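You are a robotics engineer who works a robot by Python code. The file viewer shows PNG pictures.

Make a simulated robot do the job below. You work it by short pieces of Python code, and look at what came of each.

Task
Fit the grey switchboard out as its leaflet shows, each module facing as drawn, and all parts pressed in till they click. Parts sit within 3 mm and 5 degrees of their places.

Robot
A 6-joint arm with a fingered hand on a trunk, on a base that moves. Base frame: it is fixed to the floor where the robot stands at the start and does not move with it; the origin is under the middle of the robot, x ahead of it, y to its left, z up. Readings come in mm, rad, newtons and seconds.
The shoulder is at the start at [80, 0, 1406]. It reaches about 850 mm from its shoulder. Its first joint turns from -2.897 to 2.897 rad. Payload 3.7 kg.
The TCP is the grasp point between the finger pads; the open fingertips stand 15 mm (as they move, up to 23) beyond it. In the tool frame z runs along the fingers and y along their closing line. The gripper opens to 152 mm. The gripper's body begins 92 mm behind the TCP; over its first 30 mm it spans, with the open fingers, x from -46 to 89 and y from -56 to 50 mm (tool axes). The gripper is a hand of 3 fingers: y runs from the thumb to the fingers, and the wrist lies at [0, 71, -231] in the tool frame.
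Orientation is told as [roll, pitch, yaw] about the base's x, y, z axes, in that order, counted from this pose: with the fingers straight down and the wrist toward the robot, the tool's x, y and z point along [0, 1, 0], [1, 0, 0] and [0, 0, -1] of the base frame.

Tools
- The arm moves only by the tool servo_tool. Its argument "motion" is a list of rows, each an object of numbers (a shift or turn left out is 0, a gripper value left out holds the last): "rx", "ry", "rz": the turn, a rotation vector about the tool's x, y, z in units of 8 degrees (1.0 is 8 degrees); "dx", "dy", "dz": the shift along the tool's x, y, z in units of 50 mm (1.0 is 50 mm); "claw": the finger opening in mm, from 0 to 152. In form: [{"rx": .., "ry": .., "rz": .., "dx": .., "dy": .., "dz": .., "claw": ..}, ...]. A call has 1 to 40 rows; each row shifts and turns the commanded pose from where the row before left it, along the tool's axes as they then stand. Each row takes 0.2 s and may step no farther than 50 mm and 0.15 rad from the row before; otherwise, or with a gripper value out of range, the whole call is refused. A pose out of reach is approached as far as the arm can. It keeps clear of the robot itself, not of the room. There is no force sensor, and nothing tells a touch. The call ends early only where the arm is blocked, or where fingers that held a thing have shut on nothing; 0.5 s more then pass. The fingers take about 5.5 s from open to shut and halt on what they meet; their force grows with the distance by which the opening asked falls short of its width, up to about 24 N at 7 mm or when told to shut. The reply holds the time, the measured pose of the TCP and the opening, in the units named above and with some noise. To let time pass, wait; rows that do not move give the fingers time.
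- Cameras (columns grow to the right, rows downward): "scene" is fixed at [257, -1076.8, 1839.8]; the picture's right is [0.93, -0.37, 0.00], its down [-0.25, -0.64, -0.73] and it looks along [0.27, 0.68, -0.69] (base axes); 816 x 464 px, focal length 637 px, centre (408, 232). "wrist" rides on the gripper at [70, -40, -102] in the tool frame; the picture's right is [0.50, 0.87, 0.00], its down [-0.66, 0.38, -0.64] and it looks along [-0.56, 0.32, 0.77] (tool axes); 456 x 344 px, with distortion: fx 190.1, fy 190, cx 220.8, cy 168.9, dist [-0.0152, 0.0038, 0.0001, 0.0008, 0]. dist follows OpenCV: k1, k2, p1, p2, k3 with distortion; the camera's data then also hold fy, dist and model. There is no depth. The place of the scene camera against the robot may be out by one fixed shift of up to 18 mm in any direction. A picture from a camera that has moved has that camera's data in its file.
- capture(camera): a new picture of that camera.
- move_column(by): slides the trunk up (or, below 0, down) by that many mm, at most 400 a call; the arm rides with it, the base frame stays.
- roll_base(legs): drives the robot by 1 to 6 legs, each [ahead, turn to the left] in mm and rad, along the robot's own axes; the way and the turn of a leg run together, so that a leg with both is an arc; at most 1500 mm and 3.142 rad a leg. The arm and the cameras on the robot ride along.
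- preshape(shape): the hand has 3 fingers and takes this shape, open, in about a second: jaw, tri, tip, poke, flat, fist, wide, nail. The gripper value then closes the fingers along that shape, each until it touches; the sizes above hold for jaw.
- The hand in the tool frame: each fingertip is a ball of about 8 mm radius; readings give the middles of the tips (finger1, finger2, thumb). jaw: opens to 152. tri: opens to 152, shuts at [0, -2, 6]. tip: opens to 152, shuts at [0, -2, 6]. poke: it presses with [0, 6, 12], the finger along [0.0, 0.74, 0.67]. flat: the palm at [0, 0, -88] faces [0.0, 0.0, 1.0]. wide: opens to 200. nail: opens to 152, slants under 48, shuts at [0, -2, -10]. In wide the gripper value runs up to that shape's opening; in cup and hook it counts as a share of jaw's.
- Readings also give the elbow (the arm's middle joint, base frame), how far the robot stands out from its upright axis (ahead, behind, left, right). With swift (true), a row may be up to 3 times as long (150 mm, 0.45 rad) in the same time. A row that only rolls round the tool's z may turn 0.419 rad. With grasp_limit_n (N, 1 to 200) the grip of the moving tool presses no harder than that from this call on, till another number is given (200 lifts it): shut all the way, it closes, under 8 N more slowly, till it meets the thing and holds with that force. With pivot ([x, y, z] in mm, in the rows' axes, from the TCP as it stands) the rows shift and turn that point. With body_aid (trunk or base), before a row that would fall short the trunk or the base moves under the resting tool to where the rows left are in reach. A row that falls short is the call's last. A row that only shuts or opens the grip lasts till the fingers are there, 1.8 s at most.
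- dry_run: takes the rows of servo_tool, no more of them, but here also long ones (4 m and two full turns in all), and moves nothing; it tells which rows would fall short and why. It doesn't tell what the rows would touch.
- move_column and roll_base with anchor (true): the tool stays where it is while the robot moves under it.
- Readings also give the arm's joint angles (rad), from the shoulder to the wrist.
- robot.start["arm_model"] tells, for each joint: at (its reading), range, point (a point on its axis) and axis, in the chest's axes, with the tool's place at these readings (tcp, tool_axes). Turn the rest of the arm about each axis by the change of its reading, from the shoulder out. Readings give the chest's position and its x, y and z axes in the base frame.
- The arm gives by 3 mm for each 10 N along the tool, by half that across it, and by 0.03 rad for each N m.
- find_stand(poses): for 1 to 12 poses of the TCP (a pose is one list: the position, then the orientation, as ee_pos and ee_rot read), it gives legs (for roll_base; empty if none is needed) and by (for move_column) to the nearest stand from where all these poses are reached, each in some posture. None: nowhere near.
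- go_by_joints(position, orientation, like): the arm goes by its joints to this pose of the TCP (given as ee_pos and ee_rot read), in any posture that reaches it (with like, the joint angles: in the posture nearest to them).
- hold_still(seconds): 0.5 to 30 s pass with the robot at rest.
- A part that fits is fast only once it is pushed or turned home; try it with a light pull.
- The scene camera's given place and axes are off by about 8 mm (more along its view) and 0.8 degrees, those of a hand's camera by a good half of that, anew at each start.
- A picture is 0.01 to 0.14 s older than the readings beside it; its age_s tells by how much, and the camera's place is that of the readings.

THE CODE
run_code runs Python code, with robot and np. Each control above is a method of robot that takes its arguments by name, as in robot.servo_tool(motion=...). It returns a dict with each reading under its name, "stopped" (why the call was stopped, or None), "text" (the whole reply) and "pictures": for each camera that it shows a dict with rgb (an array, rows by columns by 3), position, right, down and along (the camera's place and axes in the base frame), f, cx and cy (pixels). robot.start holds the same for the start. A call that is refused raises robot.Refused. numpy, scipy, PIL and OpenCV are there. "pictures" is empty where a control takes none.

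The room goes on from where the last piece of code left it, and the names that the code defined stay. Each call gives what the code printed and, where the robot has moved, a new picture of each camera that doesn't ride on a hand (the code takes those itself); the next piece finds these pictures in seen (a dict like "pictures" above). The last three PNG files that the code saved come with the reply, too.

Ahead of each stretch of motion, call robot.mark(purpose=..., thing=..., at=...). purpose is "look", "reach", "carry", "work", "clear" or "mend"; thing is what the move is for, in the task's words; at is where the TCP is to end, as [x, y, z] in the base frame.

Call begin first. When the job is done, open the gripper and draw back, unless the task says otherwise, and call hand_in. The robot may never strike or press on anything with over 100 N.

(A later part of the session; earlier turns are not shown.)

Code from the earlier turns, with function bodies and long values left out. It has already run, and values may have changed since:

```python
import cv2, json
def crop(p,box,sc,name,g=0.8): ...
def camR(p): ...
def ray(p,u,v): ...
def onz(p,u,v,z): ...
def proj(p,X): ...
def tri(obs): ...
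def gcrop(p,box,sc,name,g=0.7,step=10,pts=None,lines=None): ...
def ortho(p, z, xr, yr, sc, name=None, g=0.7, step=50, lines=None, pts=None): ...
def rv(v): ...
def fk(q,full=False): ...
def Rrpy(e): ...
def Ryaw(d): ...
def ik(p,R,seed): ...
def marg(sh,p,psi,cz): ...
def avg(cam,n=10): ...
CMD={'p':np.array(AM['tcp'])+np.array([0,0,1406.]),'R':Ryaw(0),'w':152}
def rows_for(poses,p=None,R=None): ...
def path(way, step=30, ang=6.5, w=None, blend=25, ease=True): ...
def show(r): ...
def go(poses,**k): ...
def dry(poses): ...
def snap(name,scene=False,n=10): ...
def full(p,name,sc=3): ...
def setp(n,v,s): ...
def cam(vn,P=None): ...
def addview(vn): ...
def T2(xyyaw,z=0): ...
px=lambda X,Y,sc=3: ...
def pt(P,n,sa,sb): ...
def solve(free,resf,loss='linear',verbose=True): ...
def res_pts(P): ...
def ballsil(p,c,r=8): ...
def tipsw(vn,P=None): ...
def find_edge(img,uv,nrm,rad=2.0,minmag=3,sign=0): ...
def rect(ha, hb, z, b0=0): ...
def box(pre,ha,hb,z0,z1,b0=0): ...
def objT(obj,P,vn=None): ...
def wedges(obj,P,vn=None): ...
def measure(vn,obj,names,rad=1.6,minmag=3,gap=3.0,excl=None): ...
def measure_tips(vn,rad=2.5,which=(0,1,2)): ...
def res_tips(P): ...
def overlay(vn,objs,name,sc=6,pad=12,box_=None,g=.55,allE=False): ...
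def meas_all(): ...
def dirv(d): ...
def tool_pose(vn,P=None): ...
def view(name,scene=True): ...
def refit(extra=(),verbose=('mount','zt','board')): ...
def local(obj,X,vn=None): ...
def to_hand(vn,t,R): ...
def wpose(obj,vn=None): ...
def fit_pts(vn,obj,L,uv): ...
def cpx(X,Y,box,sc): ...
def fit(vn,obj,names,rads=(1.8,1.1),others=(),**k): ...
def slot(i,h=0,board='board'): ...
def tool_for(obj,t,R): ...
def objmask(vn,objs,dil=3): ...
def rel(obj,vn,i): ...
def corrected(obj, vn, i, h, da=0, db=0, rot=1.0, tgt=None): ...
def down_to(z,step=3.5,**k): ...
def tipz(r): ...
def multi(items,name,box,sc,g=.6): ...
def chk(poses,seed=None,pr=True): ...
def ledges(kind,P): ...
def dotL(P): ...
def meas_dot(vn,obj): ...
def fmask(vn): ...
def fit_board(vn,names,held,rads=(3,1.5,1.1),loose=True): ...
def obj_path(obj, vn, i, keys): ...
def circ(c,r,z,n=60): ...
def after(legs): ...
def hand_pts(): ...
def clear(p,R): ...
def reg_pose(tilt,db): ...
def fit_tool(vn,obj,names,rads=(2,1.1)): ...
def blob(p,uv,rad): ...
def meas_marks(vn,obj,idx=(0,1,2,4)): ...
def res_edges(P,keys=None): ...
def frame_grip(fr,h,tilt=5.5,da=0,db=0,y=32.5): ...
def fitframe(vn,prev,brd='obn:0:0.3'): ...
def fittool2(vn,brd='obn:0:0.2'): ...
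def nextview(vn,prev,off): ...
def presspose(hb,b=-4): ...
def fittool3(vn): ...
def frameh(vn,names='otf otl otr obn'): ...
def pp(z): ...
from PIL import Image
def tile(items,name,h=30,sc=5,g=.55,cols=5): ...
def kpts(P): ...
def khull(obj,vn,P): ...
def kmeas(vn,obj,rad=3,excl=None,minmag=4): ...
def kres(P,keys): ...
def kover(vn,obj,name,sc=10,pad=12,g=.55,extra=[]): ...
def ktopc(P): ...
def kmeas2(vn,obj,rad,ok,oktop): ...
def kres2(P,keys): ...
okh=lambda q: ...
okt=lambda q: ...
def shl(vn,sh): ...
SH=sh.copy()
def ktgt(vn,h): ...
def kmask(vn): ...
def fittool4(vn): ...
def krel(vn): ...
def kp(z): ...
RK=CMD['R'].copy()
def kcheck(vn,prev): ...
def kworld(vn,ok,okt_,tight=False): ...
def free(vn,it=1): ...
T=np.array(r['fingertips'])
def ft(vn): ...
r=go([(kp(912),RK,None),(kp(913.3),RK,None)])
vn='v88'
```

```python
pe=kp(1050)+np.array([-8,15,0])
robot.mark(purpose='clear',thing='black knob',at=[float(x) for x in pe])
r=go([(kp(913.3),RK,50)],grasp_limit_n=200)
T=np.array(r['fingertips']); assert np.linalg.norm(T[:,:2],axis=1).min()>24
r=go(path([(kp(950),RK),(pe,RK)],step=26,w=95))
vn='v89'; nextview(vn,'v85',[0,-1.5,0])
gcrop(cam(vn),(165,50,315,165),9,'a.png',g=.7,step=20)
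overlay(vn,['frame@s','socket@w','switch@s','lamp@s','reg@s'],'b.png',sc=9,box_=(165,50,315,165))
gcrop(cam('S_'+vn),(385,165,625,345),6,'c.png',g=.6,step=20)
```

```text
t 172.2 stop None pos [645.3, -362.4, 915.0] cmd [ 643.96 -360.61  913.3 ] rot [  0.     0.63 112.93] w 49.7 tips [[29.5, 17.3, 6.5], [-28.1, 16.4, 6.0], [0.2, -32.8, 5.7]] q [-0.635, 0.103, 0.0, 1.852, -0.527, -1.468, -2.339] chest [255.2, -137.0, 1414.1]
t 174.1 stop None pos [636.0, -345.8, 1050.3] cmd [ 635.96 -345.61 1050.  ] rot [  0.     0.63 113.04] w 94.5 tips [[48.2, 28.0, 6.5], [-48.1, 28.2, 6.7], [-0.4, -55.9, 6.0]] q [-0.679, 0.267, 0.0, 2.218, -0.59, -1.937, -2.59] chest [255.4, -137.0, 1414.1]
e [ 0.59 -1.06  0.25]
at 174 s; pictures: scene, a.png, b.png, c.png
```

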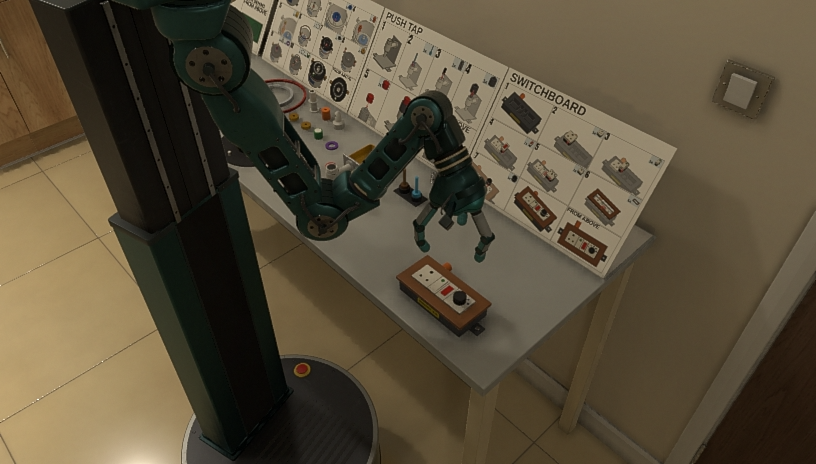

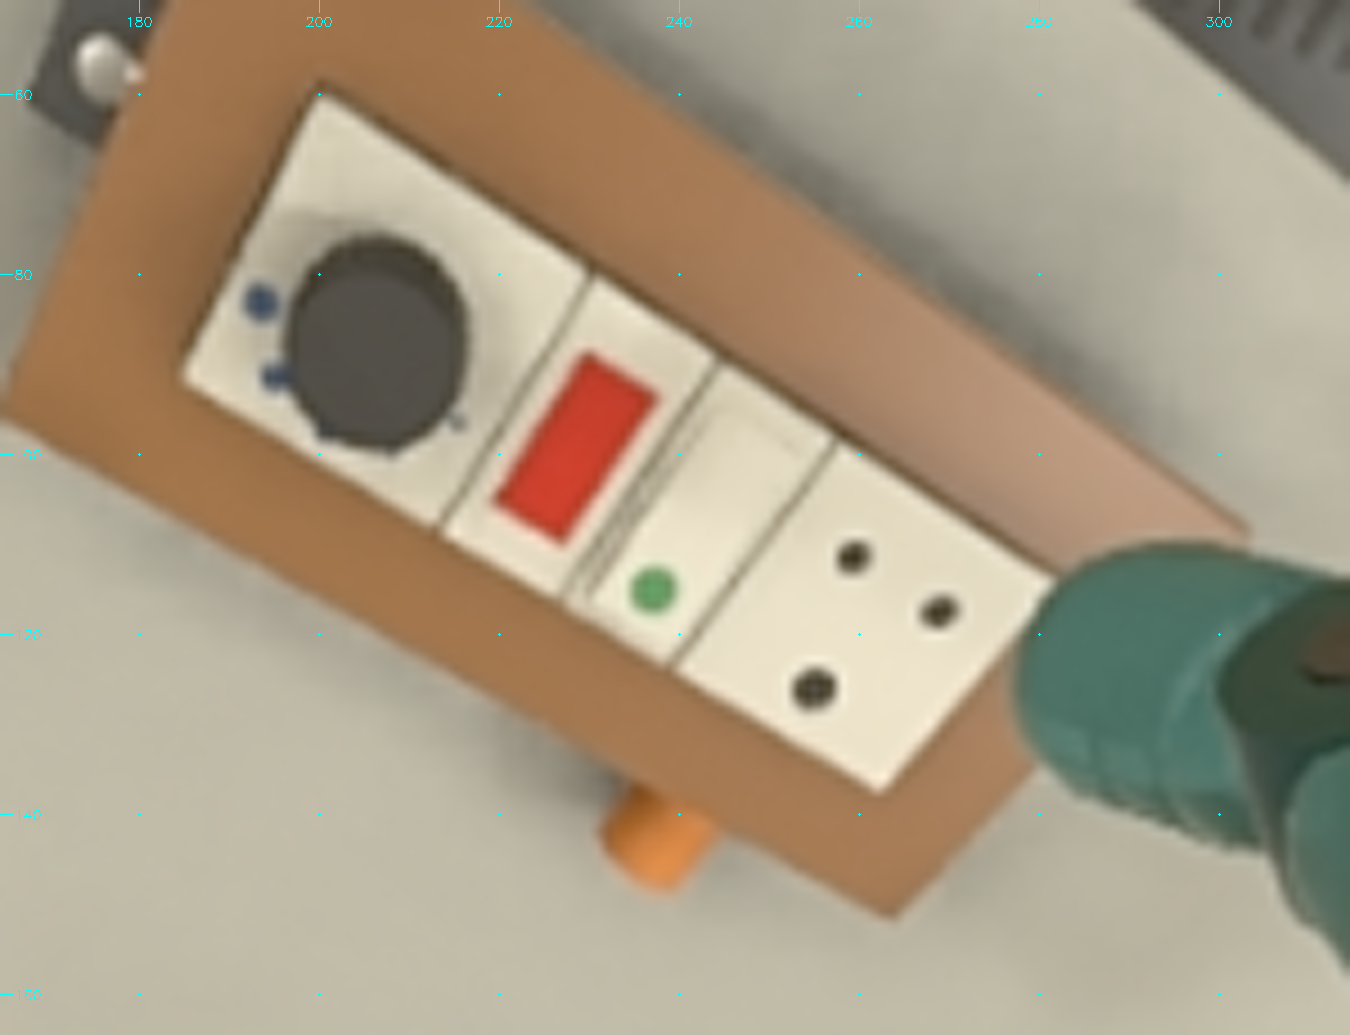

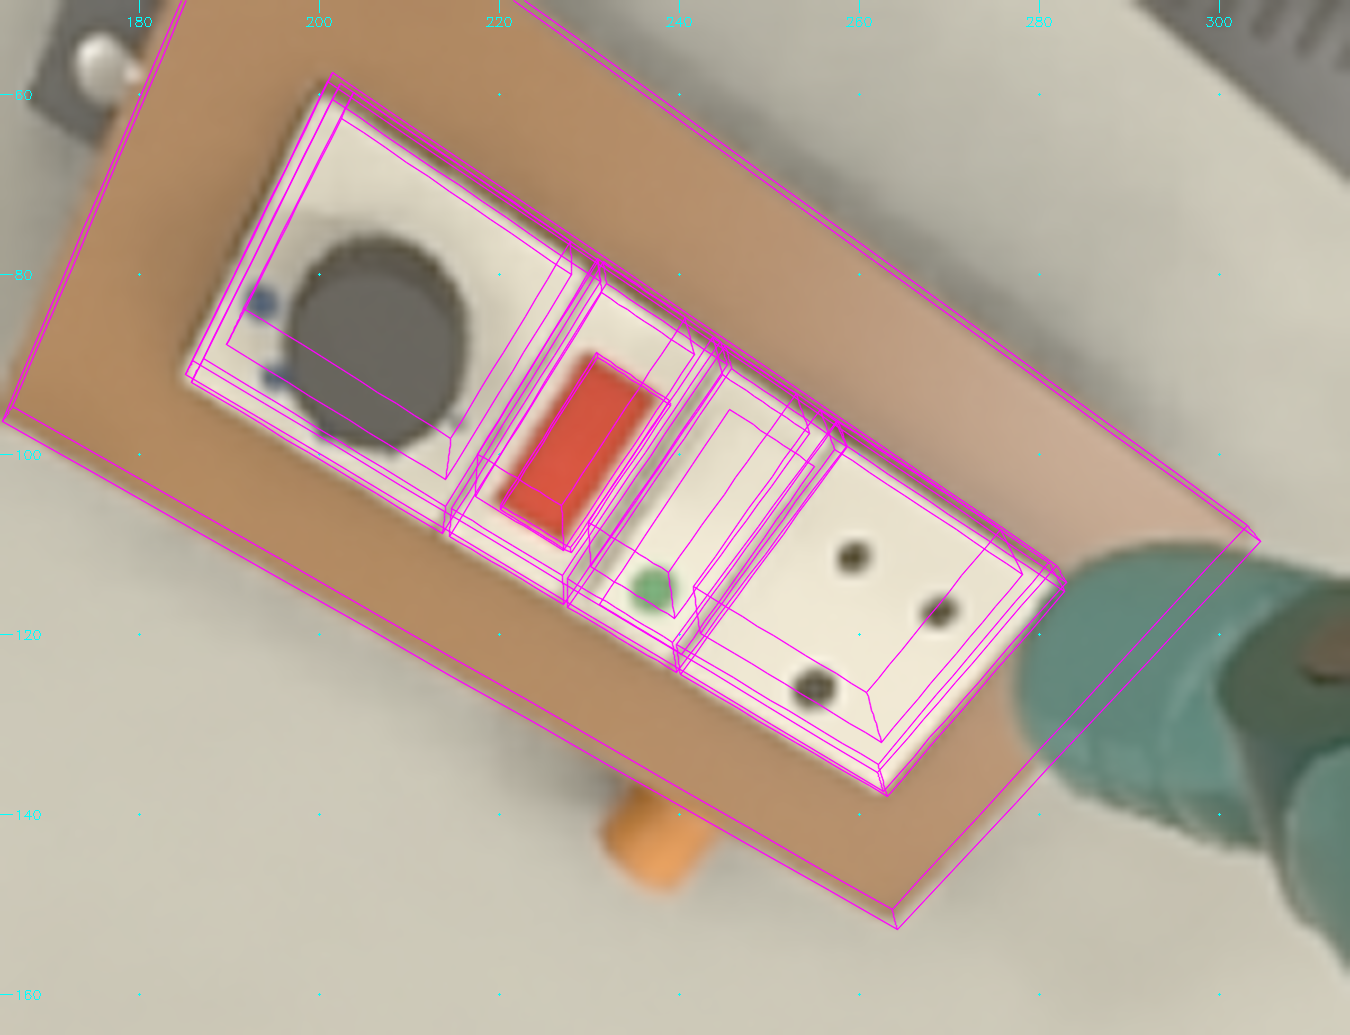

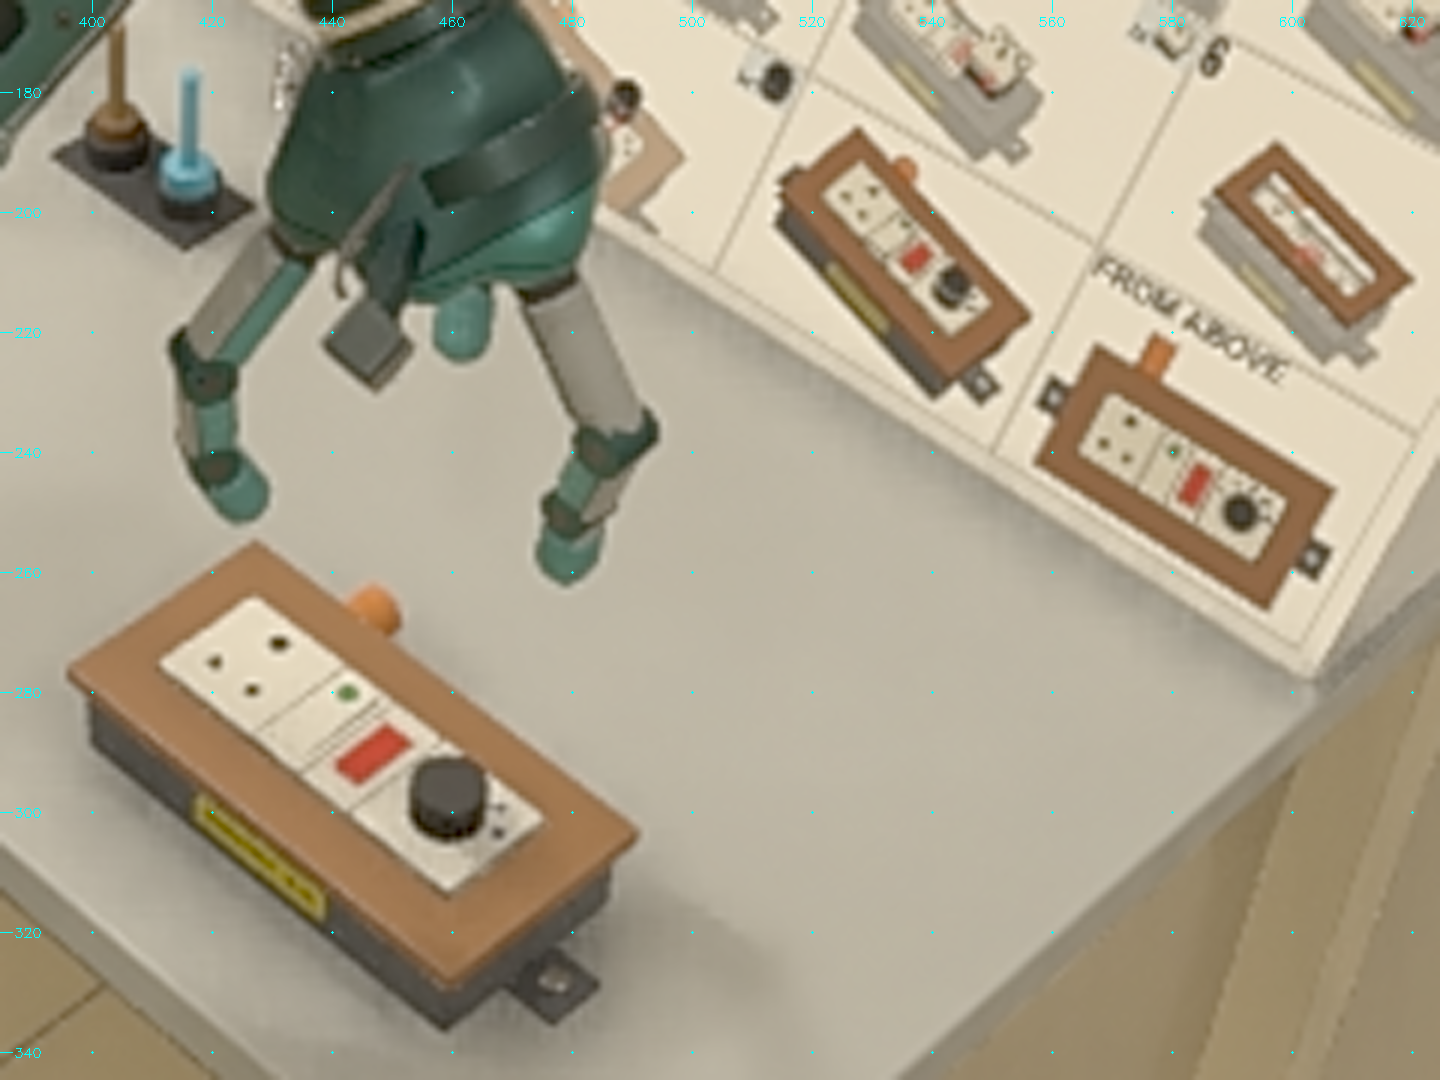

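```python
a=robot.start['pictures']['scene']['rgb'].astype(float); b=cam('S_'+vn)['rgb']
f=lambda x:cv2.resize((np.clip(x[0:400,200:790]/255,0,1)**.6*255).astype(np.uint8),None,fx=1.7,fy=1.7,interpolation=cv2.INTER_CUBIC)
Image.fromarray(np.vstack([f(a),f(b)])).save('a.png')
ft(vn); kworld(vn,lambda q:True,lambda q:False,True)
```

```text
t_v89 [-1.33  2.56 -0.8   0.02 -0.08  0.09] +- [0.4  0.38 0.34 0.13 0.14 0.07]
frame@s 77 0.34; socket@w 12 0.21; reg@s 43 0.2; lamp@s 9 0.37; switch@s 6 0.3; 
true-cmd [-0.45  0.24 -0.5 ]
knob [0.19 0.07 1.1 ] [ 0.05 -0.16 -0.  ] rms px 0.15015422697371053 61
at 174 s; pictures: a.png
```

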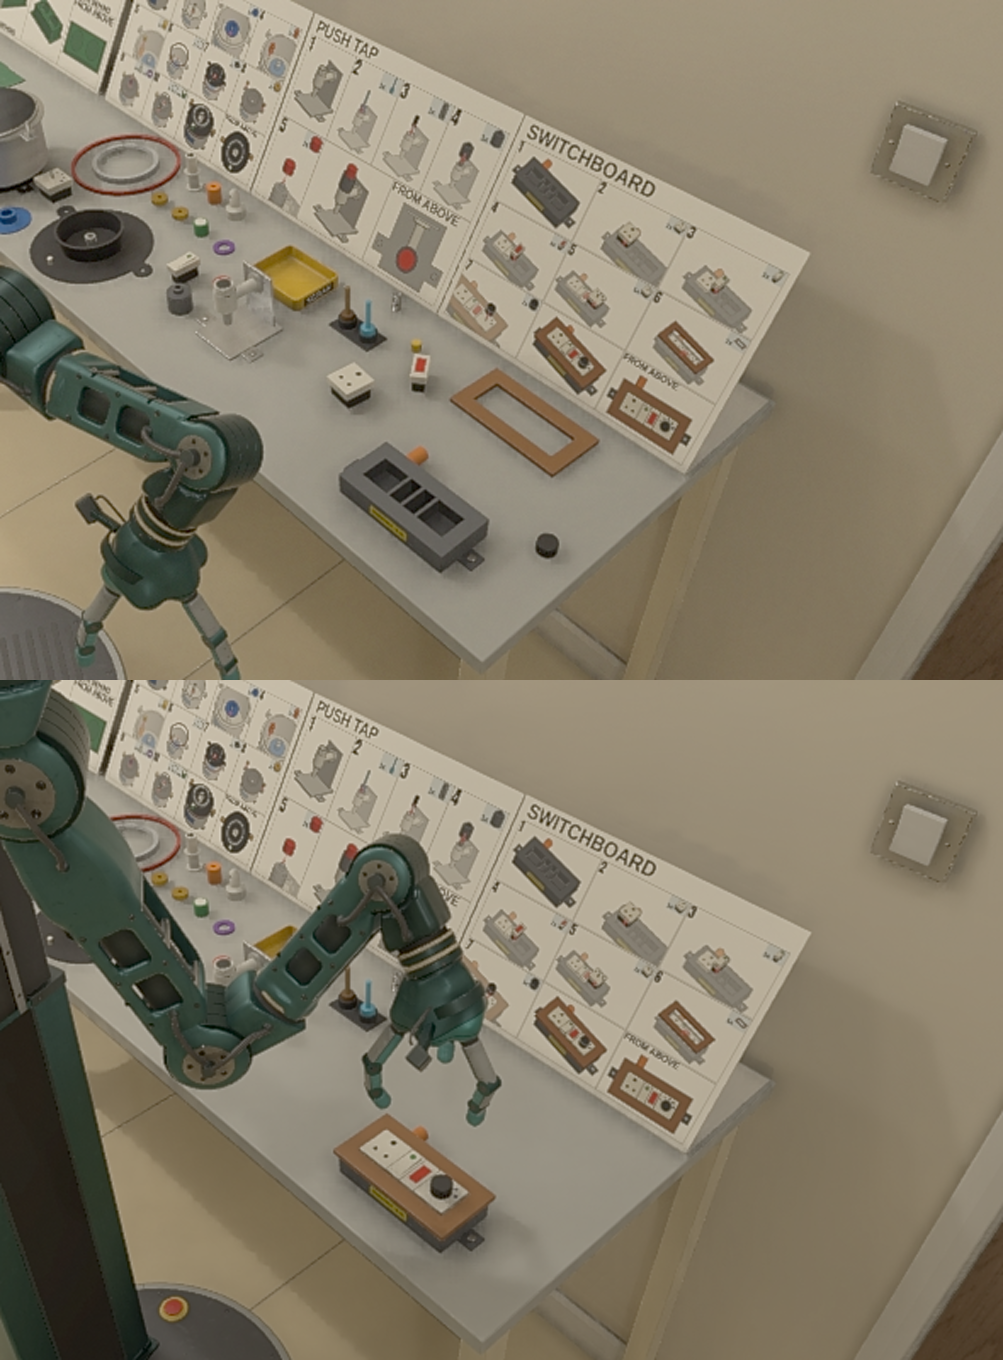

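Request:
hand_in()

```text
Handed in.
```

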